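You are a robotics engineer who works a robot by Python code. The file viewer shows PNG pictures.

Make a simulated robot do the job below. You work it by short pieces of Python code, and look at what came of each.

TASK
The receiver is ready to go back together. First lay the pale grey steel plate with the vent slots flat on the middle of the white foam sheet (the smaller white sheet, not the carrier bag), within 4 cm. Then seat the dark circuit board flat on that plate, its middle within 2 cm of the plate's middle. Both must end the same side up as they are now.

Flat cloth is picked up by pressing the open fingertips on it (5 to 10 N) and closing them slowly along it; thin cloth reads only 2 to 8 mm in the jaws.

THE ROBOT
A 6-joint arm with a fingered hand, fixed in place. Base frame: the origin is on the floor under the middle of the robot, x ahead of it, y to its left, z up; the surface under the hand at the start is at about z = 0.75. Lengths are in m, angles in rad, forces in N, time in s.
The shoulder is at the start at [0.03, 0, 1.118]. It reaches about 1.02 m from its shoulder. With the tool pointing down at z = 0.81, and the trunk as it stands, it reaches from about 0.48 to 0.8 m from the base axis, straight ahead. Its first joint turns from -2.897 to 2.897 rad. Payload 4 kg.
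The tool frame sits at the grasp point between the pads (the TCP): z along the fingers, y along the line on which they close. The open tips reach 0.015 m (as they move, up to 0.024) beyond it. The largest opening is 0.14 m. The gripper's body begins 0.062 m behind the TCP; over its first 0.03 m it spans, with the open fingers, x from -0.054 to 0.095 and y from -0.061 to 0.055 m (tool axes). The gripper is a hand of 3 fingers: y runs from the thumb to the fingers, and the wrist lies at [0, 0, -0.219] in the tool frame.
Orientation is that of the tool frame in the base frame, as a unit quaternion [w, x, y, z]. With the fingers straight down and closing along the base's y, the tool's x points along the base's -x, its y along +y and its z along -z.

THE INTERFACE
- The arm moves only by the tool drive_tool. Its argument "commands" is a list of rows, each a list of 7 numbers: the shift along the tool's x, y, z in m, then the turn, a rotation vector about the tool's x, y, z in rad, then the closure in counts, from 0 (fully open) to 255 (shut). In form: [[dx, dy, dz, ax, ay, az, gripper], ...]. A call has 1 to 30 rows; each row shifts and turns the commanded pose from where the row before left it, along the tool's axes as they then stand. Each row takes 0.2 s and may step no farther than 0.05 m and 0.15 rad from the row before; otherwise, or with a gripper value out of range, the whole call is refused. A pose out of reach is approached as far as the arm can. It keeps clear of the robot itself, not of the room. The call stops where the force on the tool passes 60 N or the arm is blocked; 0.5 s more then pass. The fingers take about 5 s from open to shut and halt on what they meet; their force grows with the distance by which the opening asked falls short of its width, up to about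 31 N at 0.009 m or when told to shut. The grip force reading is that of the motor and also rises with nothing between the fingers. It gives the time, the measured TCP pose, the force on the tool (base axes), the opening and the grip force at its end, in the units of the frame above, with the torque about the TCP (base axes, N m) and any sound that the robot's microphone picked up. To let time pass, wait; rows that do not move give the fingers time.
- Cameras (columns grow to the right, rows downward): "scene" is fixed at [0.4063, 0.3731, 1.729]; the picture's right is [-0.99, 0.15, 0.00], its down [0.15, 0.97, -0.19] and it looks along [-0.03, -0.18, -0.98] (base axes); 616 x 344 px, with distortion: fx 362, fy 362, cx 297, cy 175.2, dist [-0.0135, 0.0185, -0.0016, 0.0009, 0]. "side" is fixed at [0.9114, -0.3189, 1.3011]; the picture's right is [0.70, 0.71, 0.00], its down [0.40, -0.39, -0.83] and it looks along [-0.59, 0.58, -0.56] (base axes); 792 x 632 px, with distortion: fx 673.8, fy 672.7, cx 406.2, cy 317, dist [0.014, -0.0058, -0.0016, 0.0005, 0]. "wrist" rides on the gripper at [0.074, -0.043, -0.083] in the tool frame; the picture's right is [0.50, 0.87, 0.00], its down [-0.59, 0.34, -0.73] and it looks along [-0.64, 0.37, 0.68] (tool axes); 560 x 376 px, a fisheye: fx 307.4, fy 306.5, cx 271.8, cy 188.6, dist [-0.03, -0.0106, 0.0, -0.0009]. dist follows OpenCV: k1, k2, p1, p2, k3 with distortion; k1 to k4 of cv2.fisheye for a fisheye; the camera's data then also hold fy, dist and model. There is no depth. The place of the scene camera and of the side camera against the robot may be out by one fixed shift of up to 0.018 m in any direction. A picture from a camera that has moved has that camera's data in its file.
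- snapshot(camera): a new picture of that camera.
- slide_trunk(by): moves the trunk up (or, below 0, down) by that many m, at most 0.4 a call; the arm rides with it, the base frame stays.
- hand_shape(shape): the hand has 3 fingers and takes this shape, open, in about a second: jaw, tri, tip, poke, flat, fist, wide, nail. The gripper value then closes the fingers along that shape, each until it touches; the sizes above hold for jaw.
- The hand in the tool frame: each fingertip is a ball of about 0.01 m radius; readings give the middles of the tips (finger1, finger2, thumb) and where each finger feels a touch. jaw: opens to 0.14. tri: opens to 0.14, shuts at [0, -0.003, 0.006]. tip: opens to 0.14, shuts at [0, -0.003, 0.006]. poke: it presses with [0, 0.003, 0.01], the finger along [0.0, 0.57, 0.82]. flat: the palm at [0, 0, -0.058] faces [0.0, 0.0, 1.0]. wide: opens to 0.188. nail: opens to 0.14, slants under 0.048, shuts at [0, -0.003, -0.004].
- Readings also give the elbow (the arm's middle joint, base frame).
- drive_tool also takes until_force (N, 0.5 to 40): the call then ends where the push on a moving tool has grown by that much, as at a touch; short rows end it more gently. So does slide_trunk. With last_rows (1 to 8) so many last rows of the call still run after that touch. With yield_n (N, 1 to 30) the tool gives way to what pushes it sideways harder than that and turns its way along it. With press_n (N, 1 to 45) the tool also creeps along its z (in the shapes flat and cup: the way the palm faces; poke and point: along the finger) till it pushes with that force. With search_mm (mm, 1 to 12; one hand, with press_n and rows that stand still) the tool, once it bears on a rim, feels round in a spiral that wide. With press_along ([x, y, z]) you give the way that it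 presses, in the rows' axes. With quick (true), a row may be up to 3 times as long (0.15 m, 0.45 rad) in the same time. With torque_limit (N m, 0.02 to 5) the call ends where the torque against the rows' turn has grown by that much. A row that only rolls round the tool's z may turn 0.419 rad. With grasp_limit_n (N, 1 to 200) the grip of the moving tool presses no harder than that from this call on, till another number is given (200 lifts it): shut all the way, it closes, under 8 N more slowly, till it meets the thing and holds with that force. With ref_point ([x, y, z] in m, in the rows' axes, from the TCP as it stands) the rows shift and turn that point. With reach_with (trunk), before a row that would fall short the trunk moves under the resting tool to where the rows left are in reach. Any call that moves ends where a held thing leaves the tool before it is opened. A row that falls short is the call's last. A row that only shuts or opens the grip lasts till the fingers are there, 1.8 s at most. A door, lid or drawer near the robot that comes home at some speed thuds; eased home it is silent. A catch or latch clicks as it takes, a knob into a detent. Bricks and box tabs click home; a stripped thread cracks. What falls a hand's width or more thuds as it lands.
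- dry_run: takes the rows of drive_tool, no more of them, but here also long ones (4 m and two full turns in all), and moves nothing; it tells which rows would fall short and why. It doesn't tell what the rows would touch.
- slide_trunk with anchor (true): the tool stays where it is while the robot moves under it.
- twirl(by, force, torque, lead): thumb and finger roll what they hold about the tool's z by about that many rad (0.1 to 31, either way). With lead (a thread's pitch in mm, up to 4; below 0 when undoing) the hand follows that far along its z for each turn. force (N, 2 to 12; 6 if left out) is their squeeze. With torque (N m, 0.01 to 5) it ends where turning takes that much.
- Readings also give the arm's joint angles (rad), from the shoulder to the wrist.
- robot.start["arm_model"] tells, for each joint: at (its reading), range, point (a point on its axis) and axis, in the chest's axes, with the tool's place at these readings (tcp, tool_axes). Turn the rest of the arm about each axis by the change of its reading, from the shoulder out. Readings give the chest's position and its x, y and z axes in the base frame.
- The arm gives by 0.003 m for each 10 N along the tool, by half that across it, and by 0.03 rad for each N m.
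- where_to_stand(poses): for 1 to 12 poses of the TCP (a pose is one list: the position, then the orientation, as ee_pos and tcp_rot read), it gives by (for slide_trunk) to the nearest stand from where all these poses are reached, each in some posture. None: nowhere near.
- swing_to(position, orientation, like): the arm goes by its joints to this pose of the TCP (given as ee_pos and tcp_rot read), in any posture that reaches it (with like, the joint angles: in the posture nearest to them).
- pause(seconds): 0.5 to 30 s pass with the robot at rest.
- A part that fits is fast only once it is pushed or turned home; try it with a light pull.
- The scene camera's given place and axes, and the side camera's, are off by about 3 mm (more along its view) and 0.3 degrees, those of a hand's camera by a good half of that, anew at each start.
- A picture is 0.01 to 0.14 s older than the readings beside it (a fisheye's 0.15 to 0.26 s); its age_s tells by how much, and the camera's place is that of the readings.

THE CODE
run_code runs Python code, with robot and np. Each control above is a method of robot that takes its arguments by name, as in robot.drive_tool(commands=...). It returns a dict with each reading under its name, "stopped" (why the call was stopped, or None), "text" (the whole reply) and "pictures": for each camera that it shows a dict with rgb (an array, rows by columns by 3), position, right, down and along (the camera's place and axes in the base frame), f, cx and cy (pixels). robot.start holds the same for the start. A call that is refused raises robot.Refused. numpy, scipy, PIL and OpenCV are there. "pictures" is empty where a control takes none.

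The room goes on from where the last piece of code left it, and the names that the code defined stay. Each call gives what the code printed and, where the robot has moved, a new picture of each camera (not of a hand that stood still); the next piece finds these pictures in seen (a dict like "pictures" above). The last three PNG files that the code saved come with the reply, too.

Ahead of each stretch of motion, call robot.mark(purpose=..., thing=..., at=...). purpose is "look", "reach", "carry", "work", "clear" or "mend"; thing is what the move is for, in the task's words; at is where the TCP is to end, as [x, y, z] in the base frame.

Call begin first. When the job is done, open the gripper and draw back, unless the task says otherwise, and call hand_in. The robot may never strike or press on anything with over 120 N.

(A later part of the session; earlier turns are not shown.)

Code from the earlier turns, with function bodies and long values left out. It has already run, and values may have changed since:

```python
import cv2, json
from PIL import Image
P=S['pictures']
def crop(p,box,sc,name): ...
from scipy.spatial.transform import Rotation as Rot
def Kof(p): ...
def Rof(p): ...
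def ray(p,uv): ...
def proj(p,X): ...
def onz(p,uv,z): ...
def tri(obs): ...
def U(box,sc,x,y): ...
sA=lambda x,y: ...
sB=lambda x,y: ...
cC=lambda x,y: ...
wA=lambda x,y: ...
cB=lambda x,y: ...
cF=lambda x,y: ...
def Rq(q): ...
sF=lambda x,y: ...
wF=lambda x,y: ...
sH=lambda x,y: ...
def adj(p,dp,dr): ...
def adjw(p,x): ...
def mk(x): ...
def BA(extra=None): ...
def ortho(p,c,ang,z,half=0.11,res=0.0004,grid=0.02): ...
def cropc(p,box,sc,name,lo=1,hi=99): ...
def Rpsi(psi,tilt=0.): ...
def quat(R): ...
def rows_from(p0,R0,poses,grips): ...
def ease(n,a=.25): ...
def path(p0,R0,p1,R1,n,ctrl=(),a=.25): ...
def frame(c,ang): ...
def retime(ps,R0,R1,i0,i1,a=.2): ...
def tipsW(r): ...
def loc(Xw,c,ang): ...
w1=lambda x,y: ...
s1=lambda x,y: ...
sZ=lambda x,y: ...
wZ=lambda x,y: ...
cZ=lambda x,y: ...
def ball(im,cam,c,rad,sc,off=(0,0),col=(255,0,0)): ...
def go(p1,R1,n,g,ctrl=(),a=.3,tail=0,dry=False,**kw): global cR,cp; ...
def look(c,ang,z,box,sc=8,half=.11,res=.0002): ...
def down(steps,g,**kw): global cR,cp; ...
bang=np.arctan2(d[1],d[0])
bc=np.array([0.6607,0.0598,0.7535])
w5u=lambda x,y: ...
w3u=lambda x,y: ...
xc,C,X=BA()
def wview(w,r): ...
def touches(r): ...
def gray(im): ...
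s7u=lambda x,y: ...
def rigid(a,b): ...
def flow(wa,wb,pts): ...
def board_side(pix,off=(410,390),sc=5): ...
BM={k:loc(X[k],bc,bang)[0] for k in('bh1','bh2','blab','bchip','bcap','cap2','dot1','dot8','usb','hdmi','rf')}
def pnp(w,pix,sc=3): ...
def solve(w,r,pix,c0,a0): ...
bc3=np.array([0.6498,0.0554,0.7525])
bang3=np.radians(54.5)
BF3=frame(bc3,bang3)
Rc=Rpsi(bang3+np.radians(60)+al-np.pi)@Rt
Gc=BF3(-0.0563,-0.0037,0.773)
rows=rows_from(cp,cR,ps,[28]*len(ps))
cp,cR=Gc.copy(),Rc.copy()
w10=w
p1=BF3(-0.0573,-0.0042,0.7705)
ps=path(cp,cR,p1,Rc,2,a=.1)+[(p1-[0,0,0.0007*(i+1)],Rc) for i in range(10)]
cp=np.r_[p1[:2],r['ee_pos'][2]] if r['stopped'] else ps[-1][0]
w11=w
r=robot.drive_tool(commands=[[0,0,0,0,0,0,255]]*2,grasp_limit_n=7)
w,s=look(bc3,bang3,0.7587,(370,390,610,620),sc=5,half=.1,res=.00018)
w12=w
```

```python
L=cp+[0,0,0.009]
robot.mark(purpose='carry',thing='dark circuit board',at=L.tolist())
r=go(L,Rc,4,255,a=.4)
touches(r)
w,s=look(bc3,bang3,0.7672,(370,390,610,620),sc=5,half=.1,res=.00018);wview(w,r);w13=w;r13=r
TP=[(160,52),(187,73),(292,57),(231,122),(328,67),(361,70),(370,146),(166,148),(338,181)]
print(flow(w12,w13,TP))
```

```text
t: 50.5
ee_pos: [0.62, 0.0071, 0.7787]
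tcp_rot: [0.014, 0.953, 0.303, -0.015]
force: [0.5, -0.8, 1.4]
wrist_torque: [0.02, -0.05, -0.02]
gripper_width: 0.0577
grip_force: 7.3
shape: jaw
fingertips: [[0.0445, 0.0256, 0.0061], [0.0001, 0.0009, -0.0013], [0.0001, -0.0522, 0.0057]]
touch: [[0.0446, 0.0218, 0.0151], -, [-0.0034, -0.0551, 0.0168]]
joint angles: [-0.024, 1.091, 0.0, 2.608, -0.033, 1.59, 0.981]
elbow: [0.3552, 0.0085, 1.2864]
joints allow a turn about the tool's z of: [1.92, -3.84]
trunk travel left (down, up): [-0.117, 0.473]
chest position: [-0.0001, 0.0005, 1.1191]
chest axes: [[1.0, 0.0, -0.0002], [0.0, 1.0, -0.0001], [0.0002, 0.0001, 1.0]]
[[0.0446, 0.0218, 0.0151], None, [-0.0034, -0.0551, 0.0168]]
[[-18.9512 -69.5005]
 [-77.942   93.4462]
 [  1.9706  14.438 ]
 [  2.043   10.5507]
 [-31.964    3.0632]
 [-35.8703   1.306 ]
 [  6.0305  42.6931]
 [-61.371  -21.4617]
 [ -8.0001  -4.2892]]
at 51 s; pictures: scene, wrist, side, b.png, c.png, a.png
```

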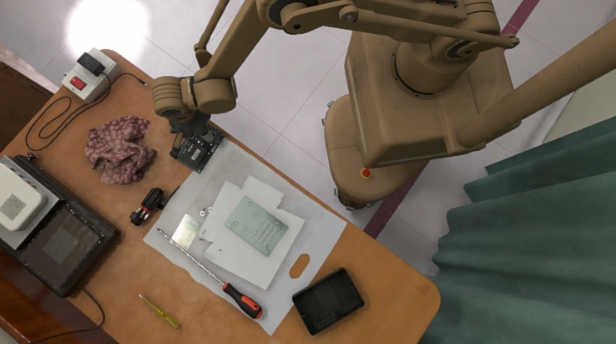

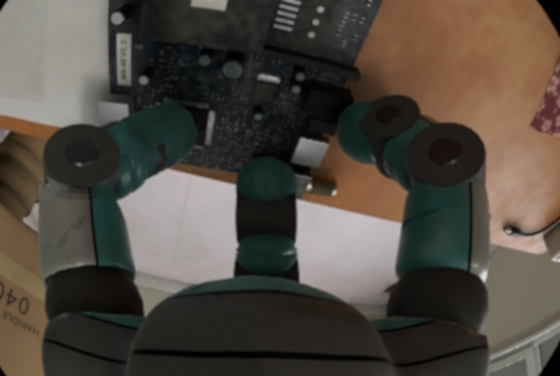

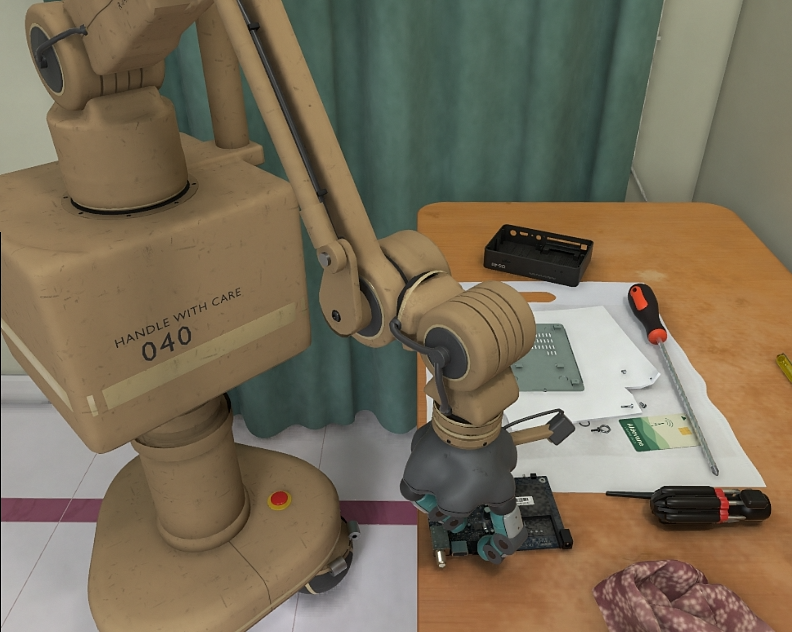

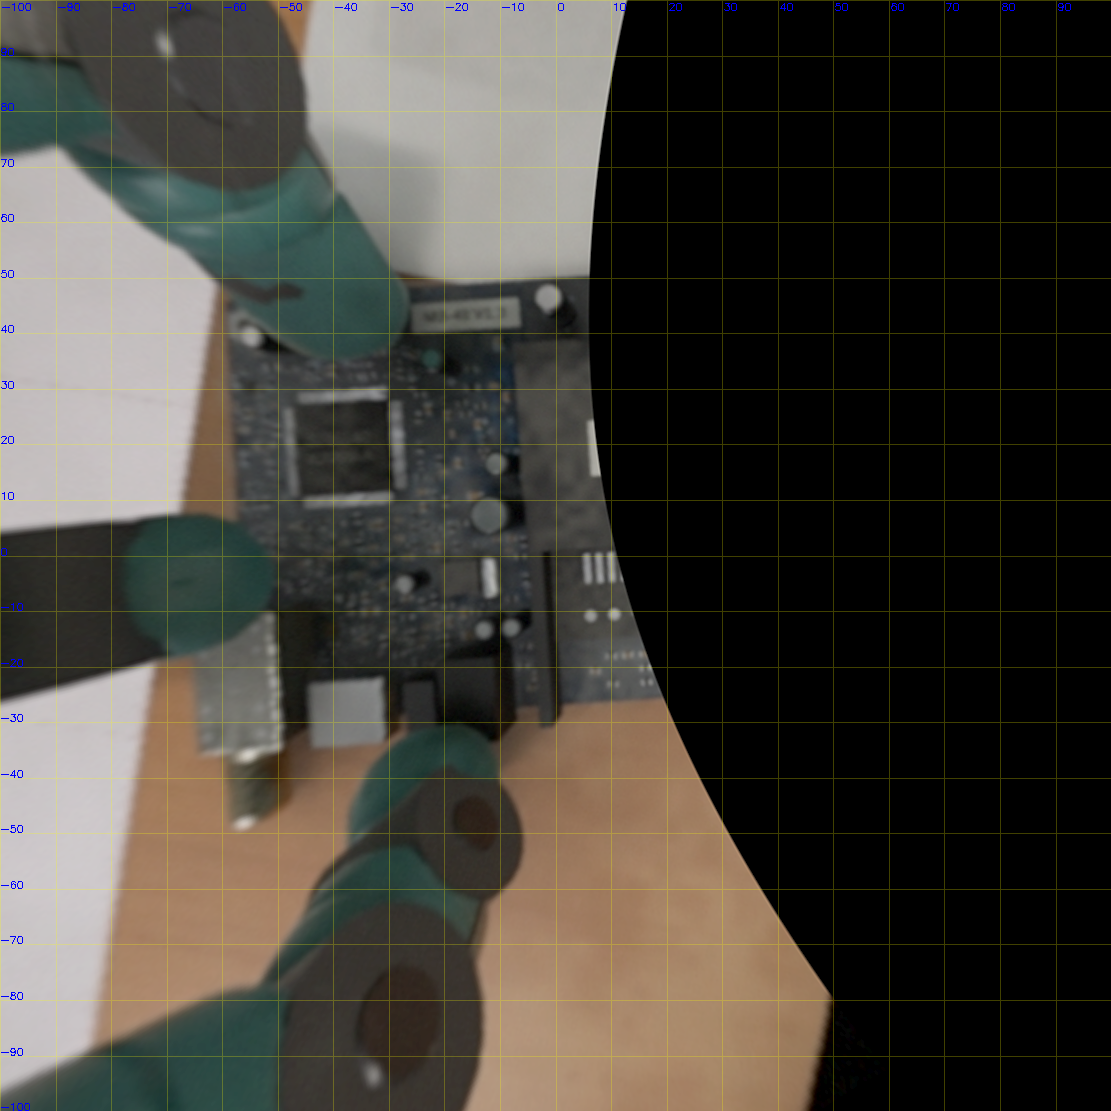

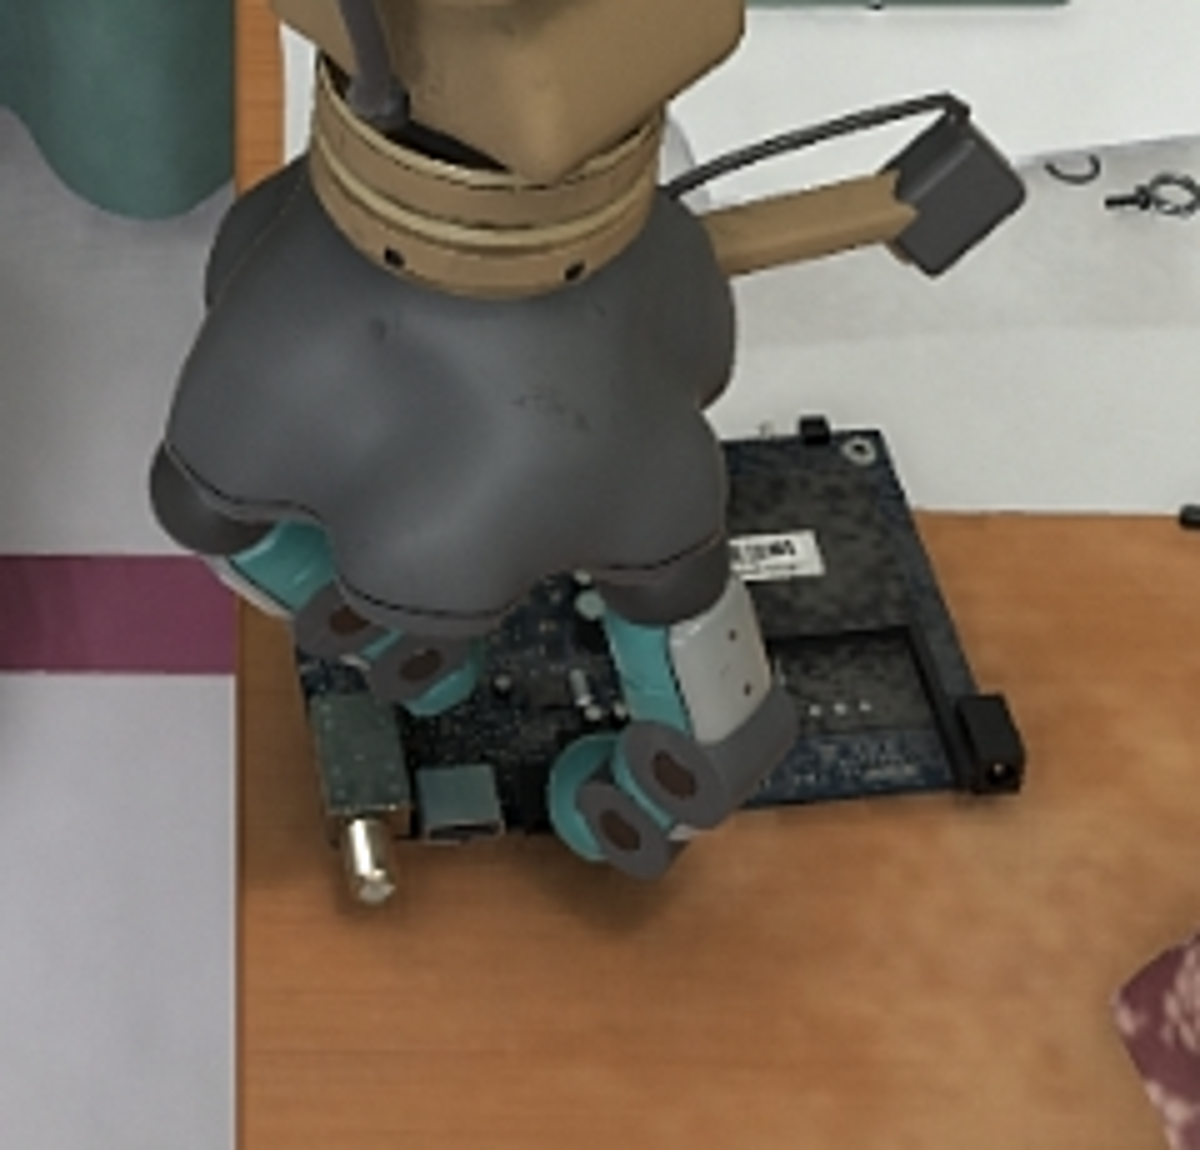

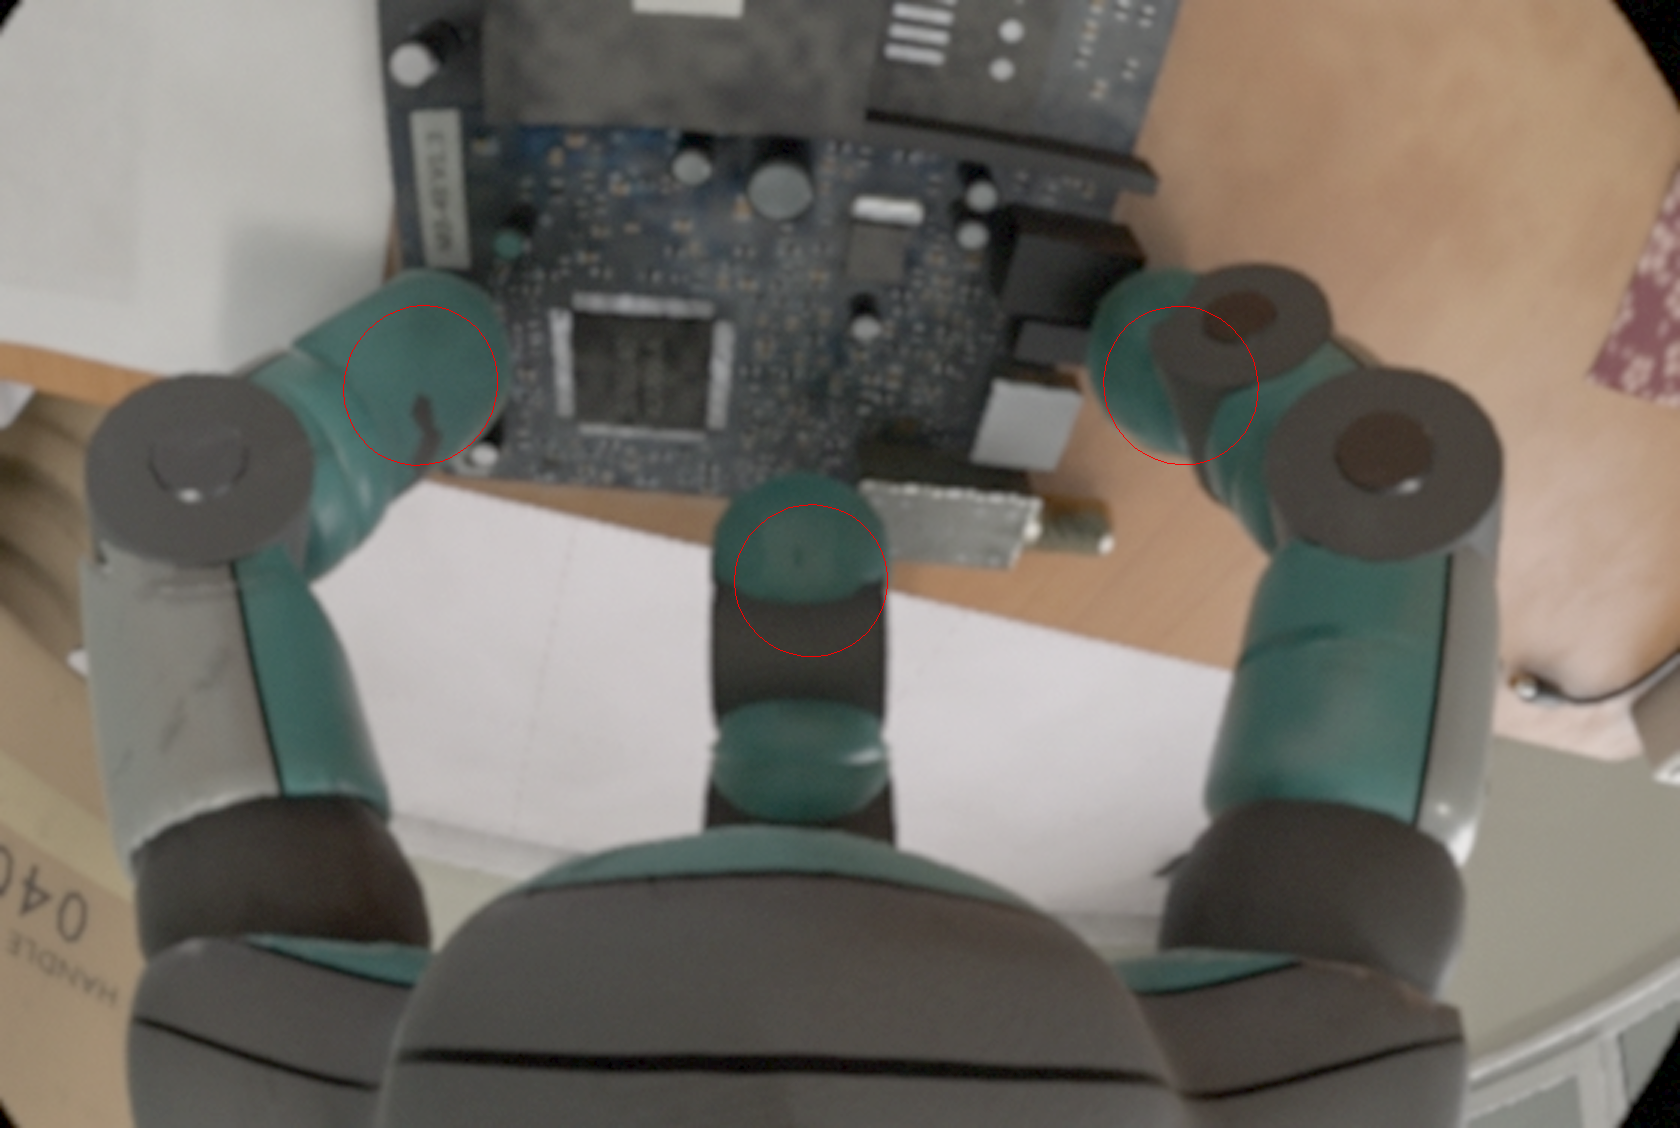

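```python
v=solve(w13,r13,dict(bchip=(640,370),bcap=(779,190),cap2=(411,64),dot1=(1002,69),hdmi=(1026,424),rf=(942,524)),bc3,bang3)
s13=s
ptsS={'bh2':(857,449),'dot8':(864,706),'rf':(359,752),'hdmi':(458,796)}
def board_side2(pix,off,sc):
    a=np.array([BM[k][:2] for k in pix]);b=np.array([onz(C['side'],U(off,sc,*pix[k]),BM[k][2])[:2] for k in pix])
    th,t,e=rigid(a,b);print('side',t,np.degrees(th),np.abs(e).max()*1000);return t,th
board_side2(ptsS,(370,390),5)
# table edge
def edge_pts(im,cols=None,rows_=None):
    a=im.astype(float);o=(a[...,0]-a[...,2])/(a.sum(-1)+1);return o
o=edge_pts(P['side']['rgb']);E=[]
for y in list(range(215,280,10))+list(range(445,490,10))+list(range(535,630,10)):
    seg=P['side']['rgb'][y,412:424].astype(float);f=seg[:,0]-seg[:,2];f=(f-f[0])/(f[-3]-f[0]);k=np.argmax(f>.5);x=412+k-1+(.5-f[k-1])/(f[k]-f[k-1])
    E.append(onz(C['side'],(x,y),.75))
print((loc(np.array(E),bc,bang)[:,:2]*1000).round(1).tolist())
for ww,pp in((w10,[(305,478),(700,570),(1240,694)]),(w11,[(300,494),(700,587),(1235,706)]),(w13,[(430,481),(700,546),(1230,667)])):
    print((loc(np.array([onz(adjw(ww,xc),U((0,0),3,*p),.75) for p in pp]),bc,bang)[:,:2]*1000).round(1).tolist())
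print((loc(np.array([onz(C['scene'],cB(*p),.75) for p in[(548,0),(988,322)]]),bc,bang)[:,:2]*1000).round(1).tolist())
crop(P['wrist'],(0,0,220,130),6,'a.png');crop(P['side'],(400,190,480,260),12,'b.png');crop(seen['scene'],(160,100,260,180),11,'c.png')
```

```text
board [0.6367 0.052  0.7502] [58.0678  0.0518  0.1334] rms 0.38
 tips in board mm [[-16.1, -50.3, 21.4], [-47.1, -10.3, 29.9], [-26.8, 38.6, 21.9]] tcp [-46.9  -9.5  28.6]
side [0.63  0.056] 52.03572534707824 0.25872721889386163
[[-105.1, 732.7], [-104.8, 689.9], [-104.6, 649.4], [-104.4, 611.1], [-104.3, 574.7], [-103.9, 540.1], [-103.7, 507.2], [-100.9, 121.1], [-100.7, 105.3], [-100.4, 90.0], [-100.4, 75.3], [-100.2, 61.0], [-99.8, -3.9], [-99.7, -15.8], [-99.6, -27.3], [-99.5, -38.4], [-99.4, -49.3], [-99.4, -59.8], [-99.3, -70.1], [-99.3, -80.0], [-99.2, -89.8], [-99.2, -99.2]]
[[-99.3, 68.4], [-98.2, -1.4], [-98.0, -122.6]]
[[-100.6, 67.6], [-99.5, -1.7], [-99.6, -119.5]]
[[-98.1, 45.3], [-98.0, -1.9], [-96.0, -119.0]]
[[-99.4, -77.6], [-100.0, 69.6]]
at 51 s; pictures: a.png, b.png, c.png
```

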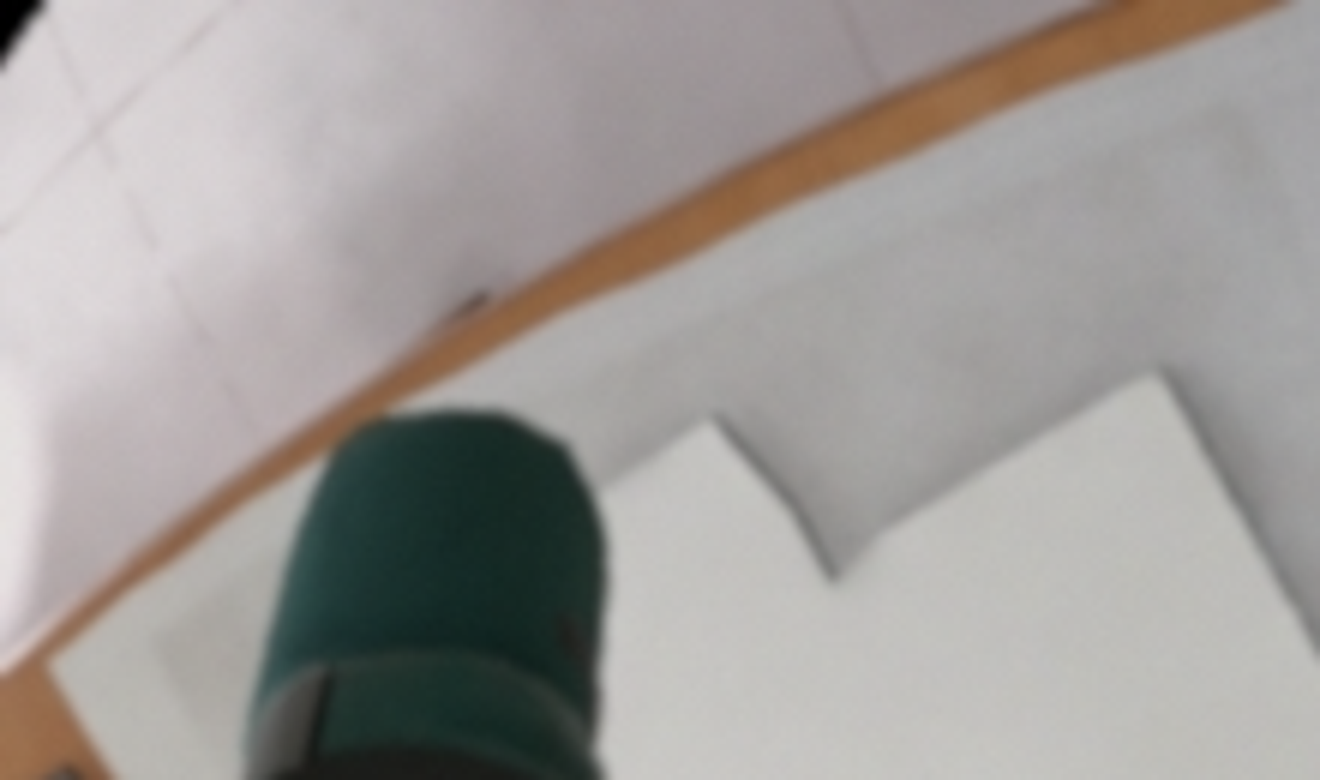

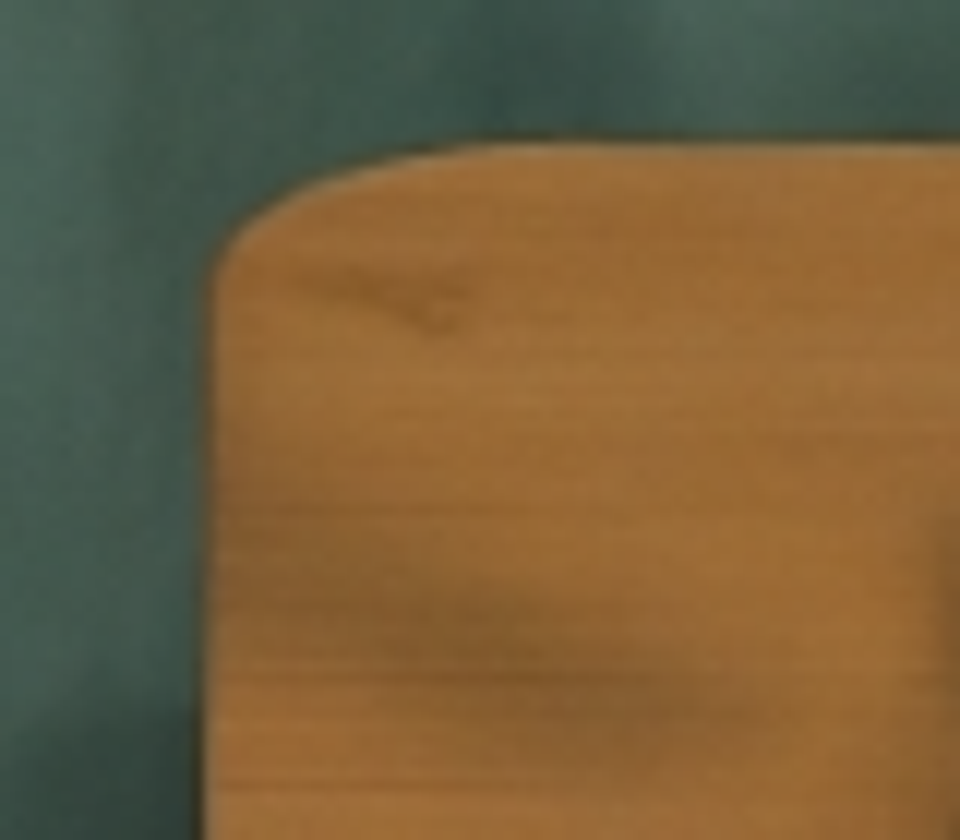

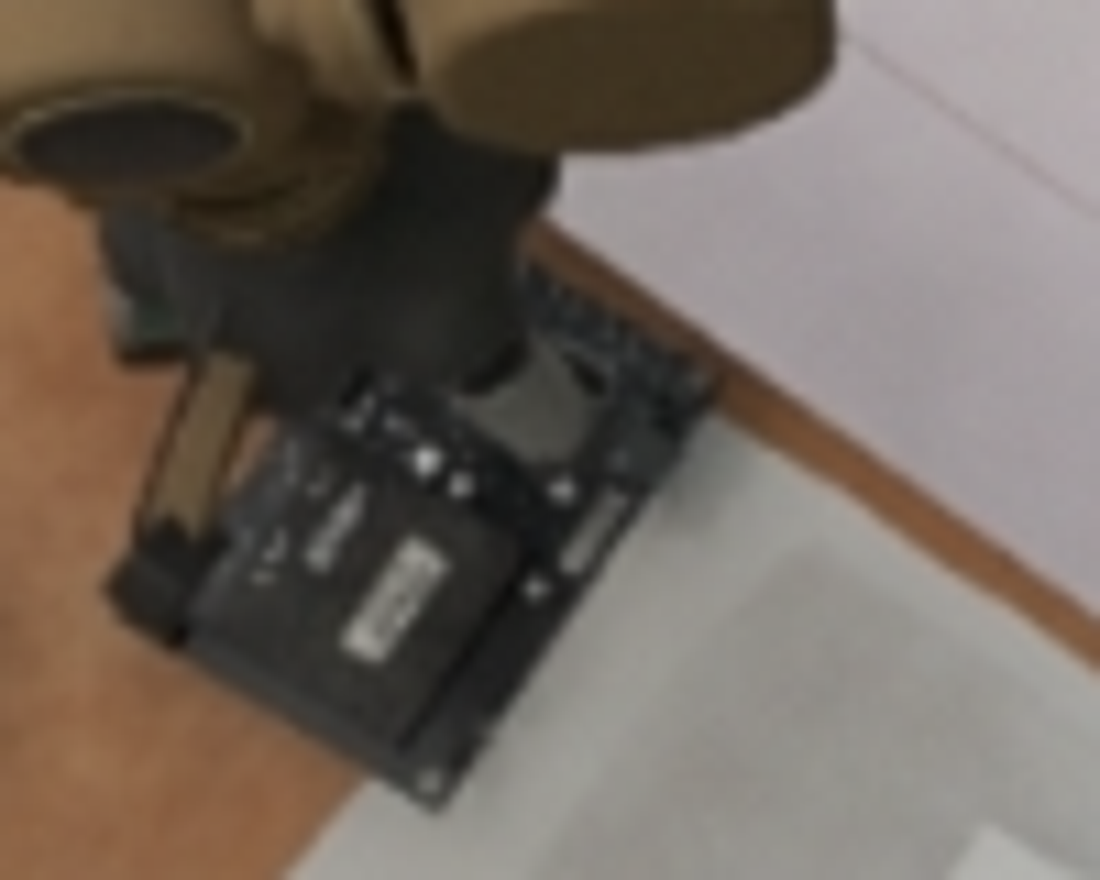

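```python
a=robot.snapshot(camera='wrist');print(a['text'],a.keys());w=a['pictures']['wrist'];s=robot.snapshot(camera='side')['pictures']['side']
im=cv2.resize(w['rgb'],None,fx=3,fy=3,interpolation=cv2.INTER_CUBIC);Image.fromarray((255*(im/255.)**.6).astype(np.uint8)).save('a.png')
crop(s,(370,390,610,620),5,'c.png');w14=w;s14=s
```

```text
taken dict_keys(['stopped', 'text', 'taken', 'pictures'])
at 54 s; pictures: a.png, c.png
```

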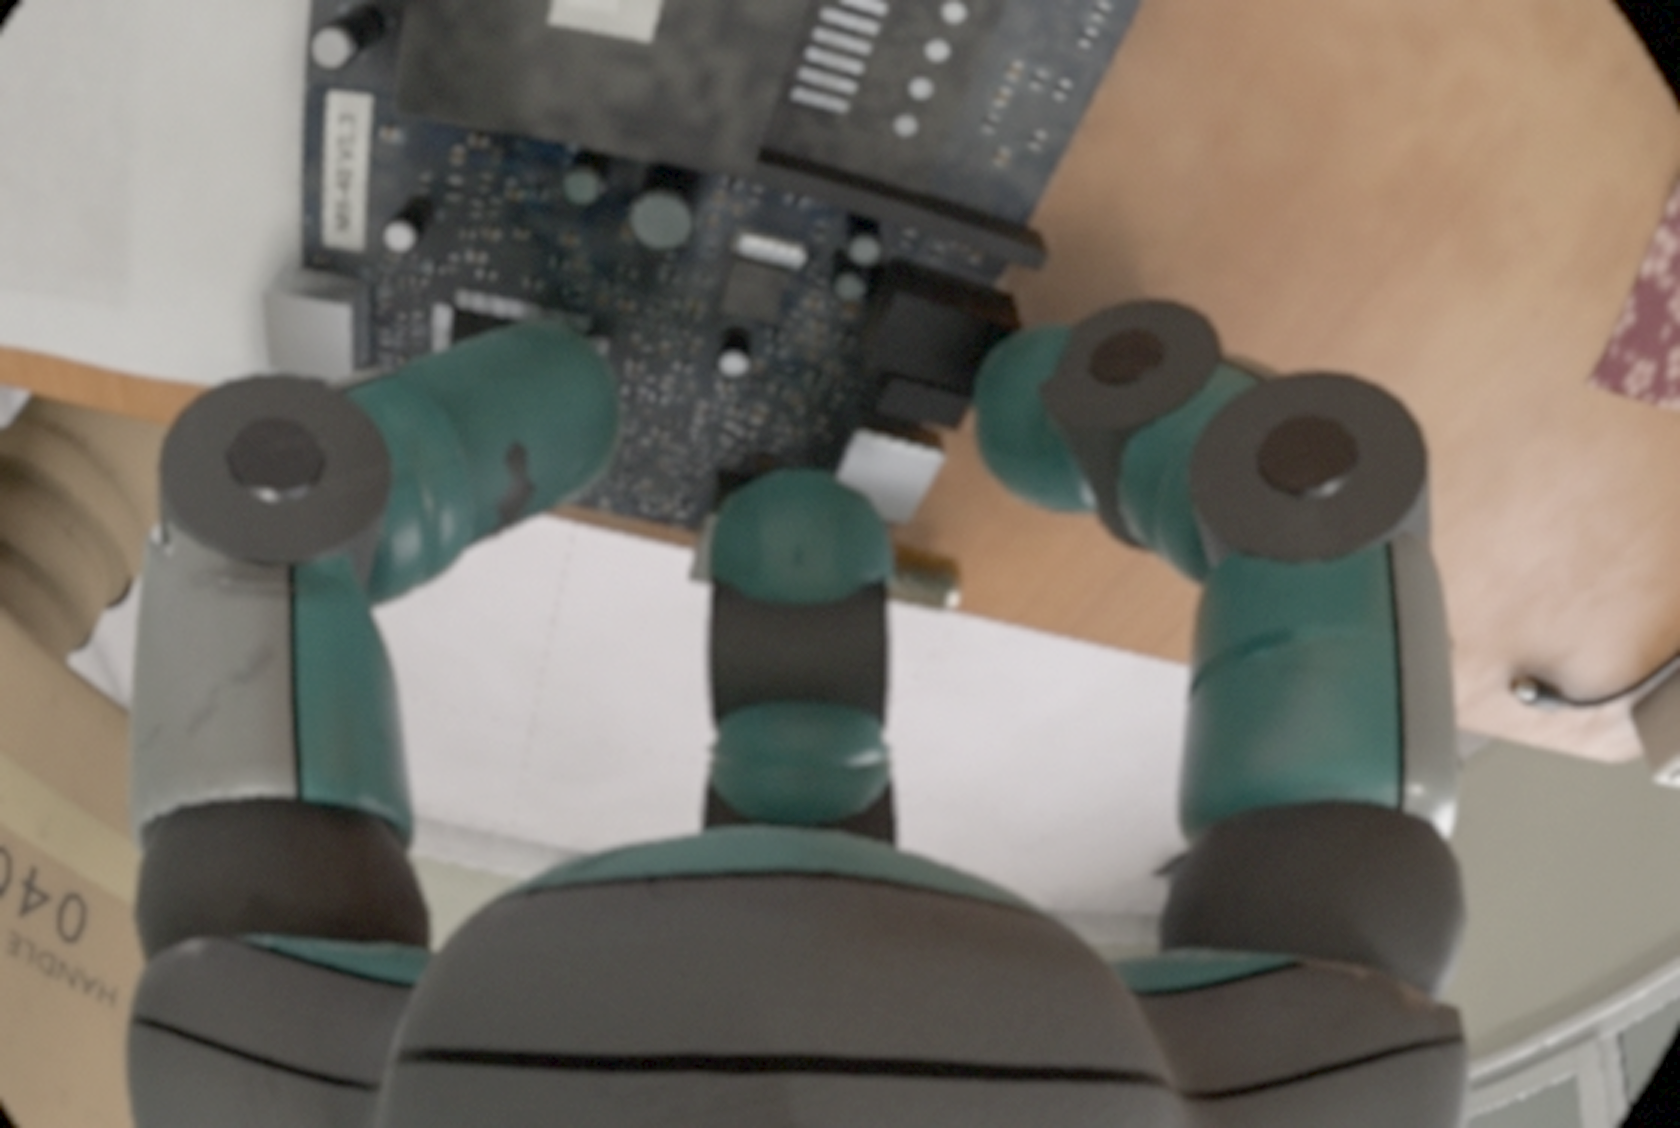

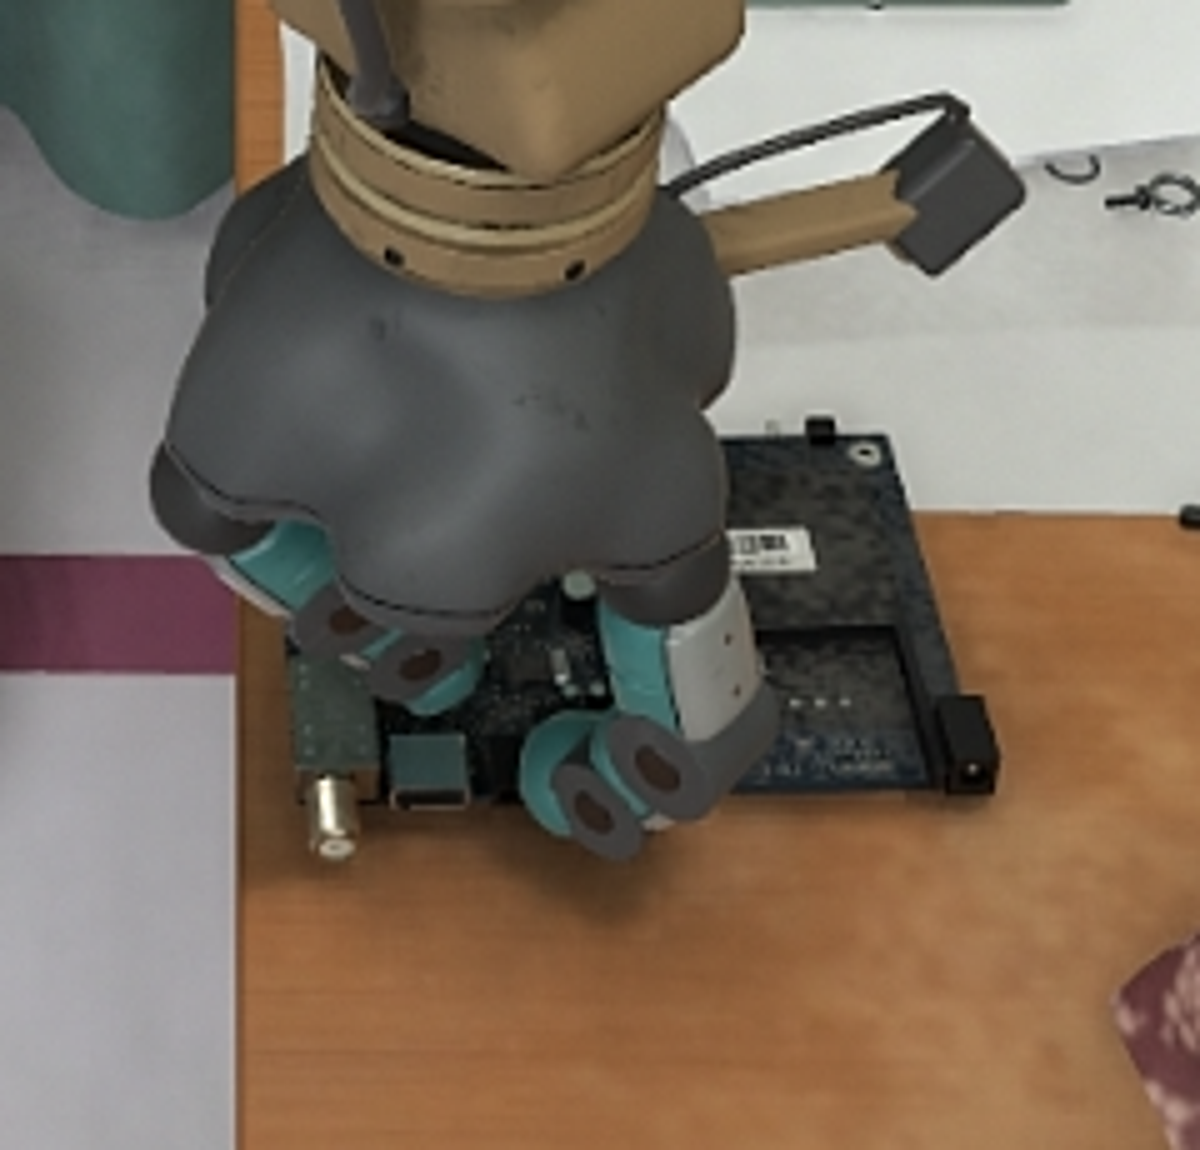

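```python
L=cp+[0,0,0.004]
robot.mark(purpose='mend',thing='dark circuit board',at=L.tolist())
r=go(L,Rc,3,125,a=.4,tail=2)
w,s=look(bc3,bang3,0.7587,(370,390,610,620),sc=5,half=.1,res=.00018);wview(w,r);w15=w;r15=r;s15=s
```

```text
t: 55.8
ee_pos: [0.621, 0.0053, 0.7817]
tcp_rot: [0.014, 0.953, 0.303, -0.015]
force: [0.1, 0.2, 0.4]
mean force: [0.1, -0.28, -0.11]
wrist_torque: [-0.01, 0.05, 0.04]
gripper_width: 0.0718
grip_force: 0.0
shape: jaw
fingertips: [[0.0396, 0.0233, 0.0051], [-0.0398, 0.0231, 0.0066], [-0.0005, -0.0459, 0.0048]]
joint angles: [-0.024, 1.084, 0.0, 2.601, -0.035, 1.59, 0.979]
elbow: [0.3551, 0.0069, 1.2898]
joints allow a turn about the tool's z of: [1.92, -3.84]
trunk travel left (down, up): [-0.117, 0.473]
chest position: [0.0001, 0.0005, 1.1191]
chest axes: [[1.0, 0.0, -0.0003], [0.0, 1.0, -0.0001], [0.0003, 0.0001, 1.0]]
at 57 s; pictures: scene, wrist, side, b.png, c.png, a.png
```

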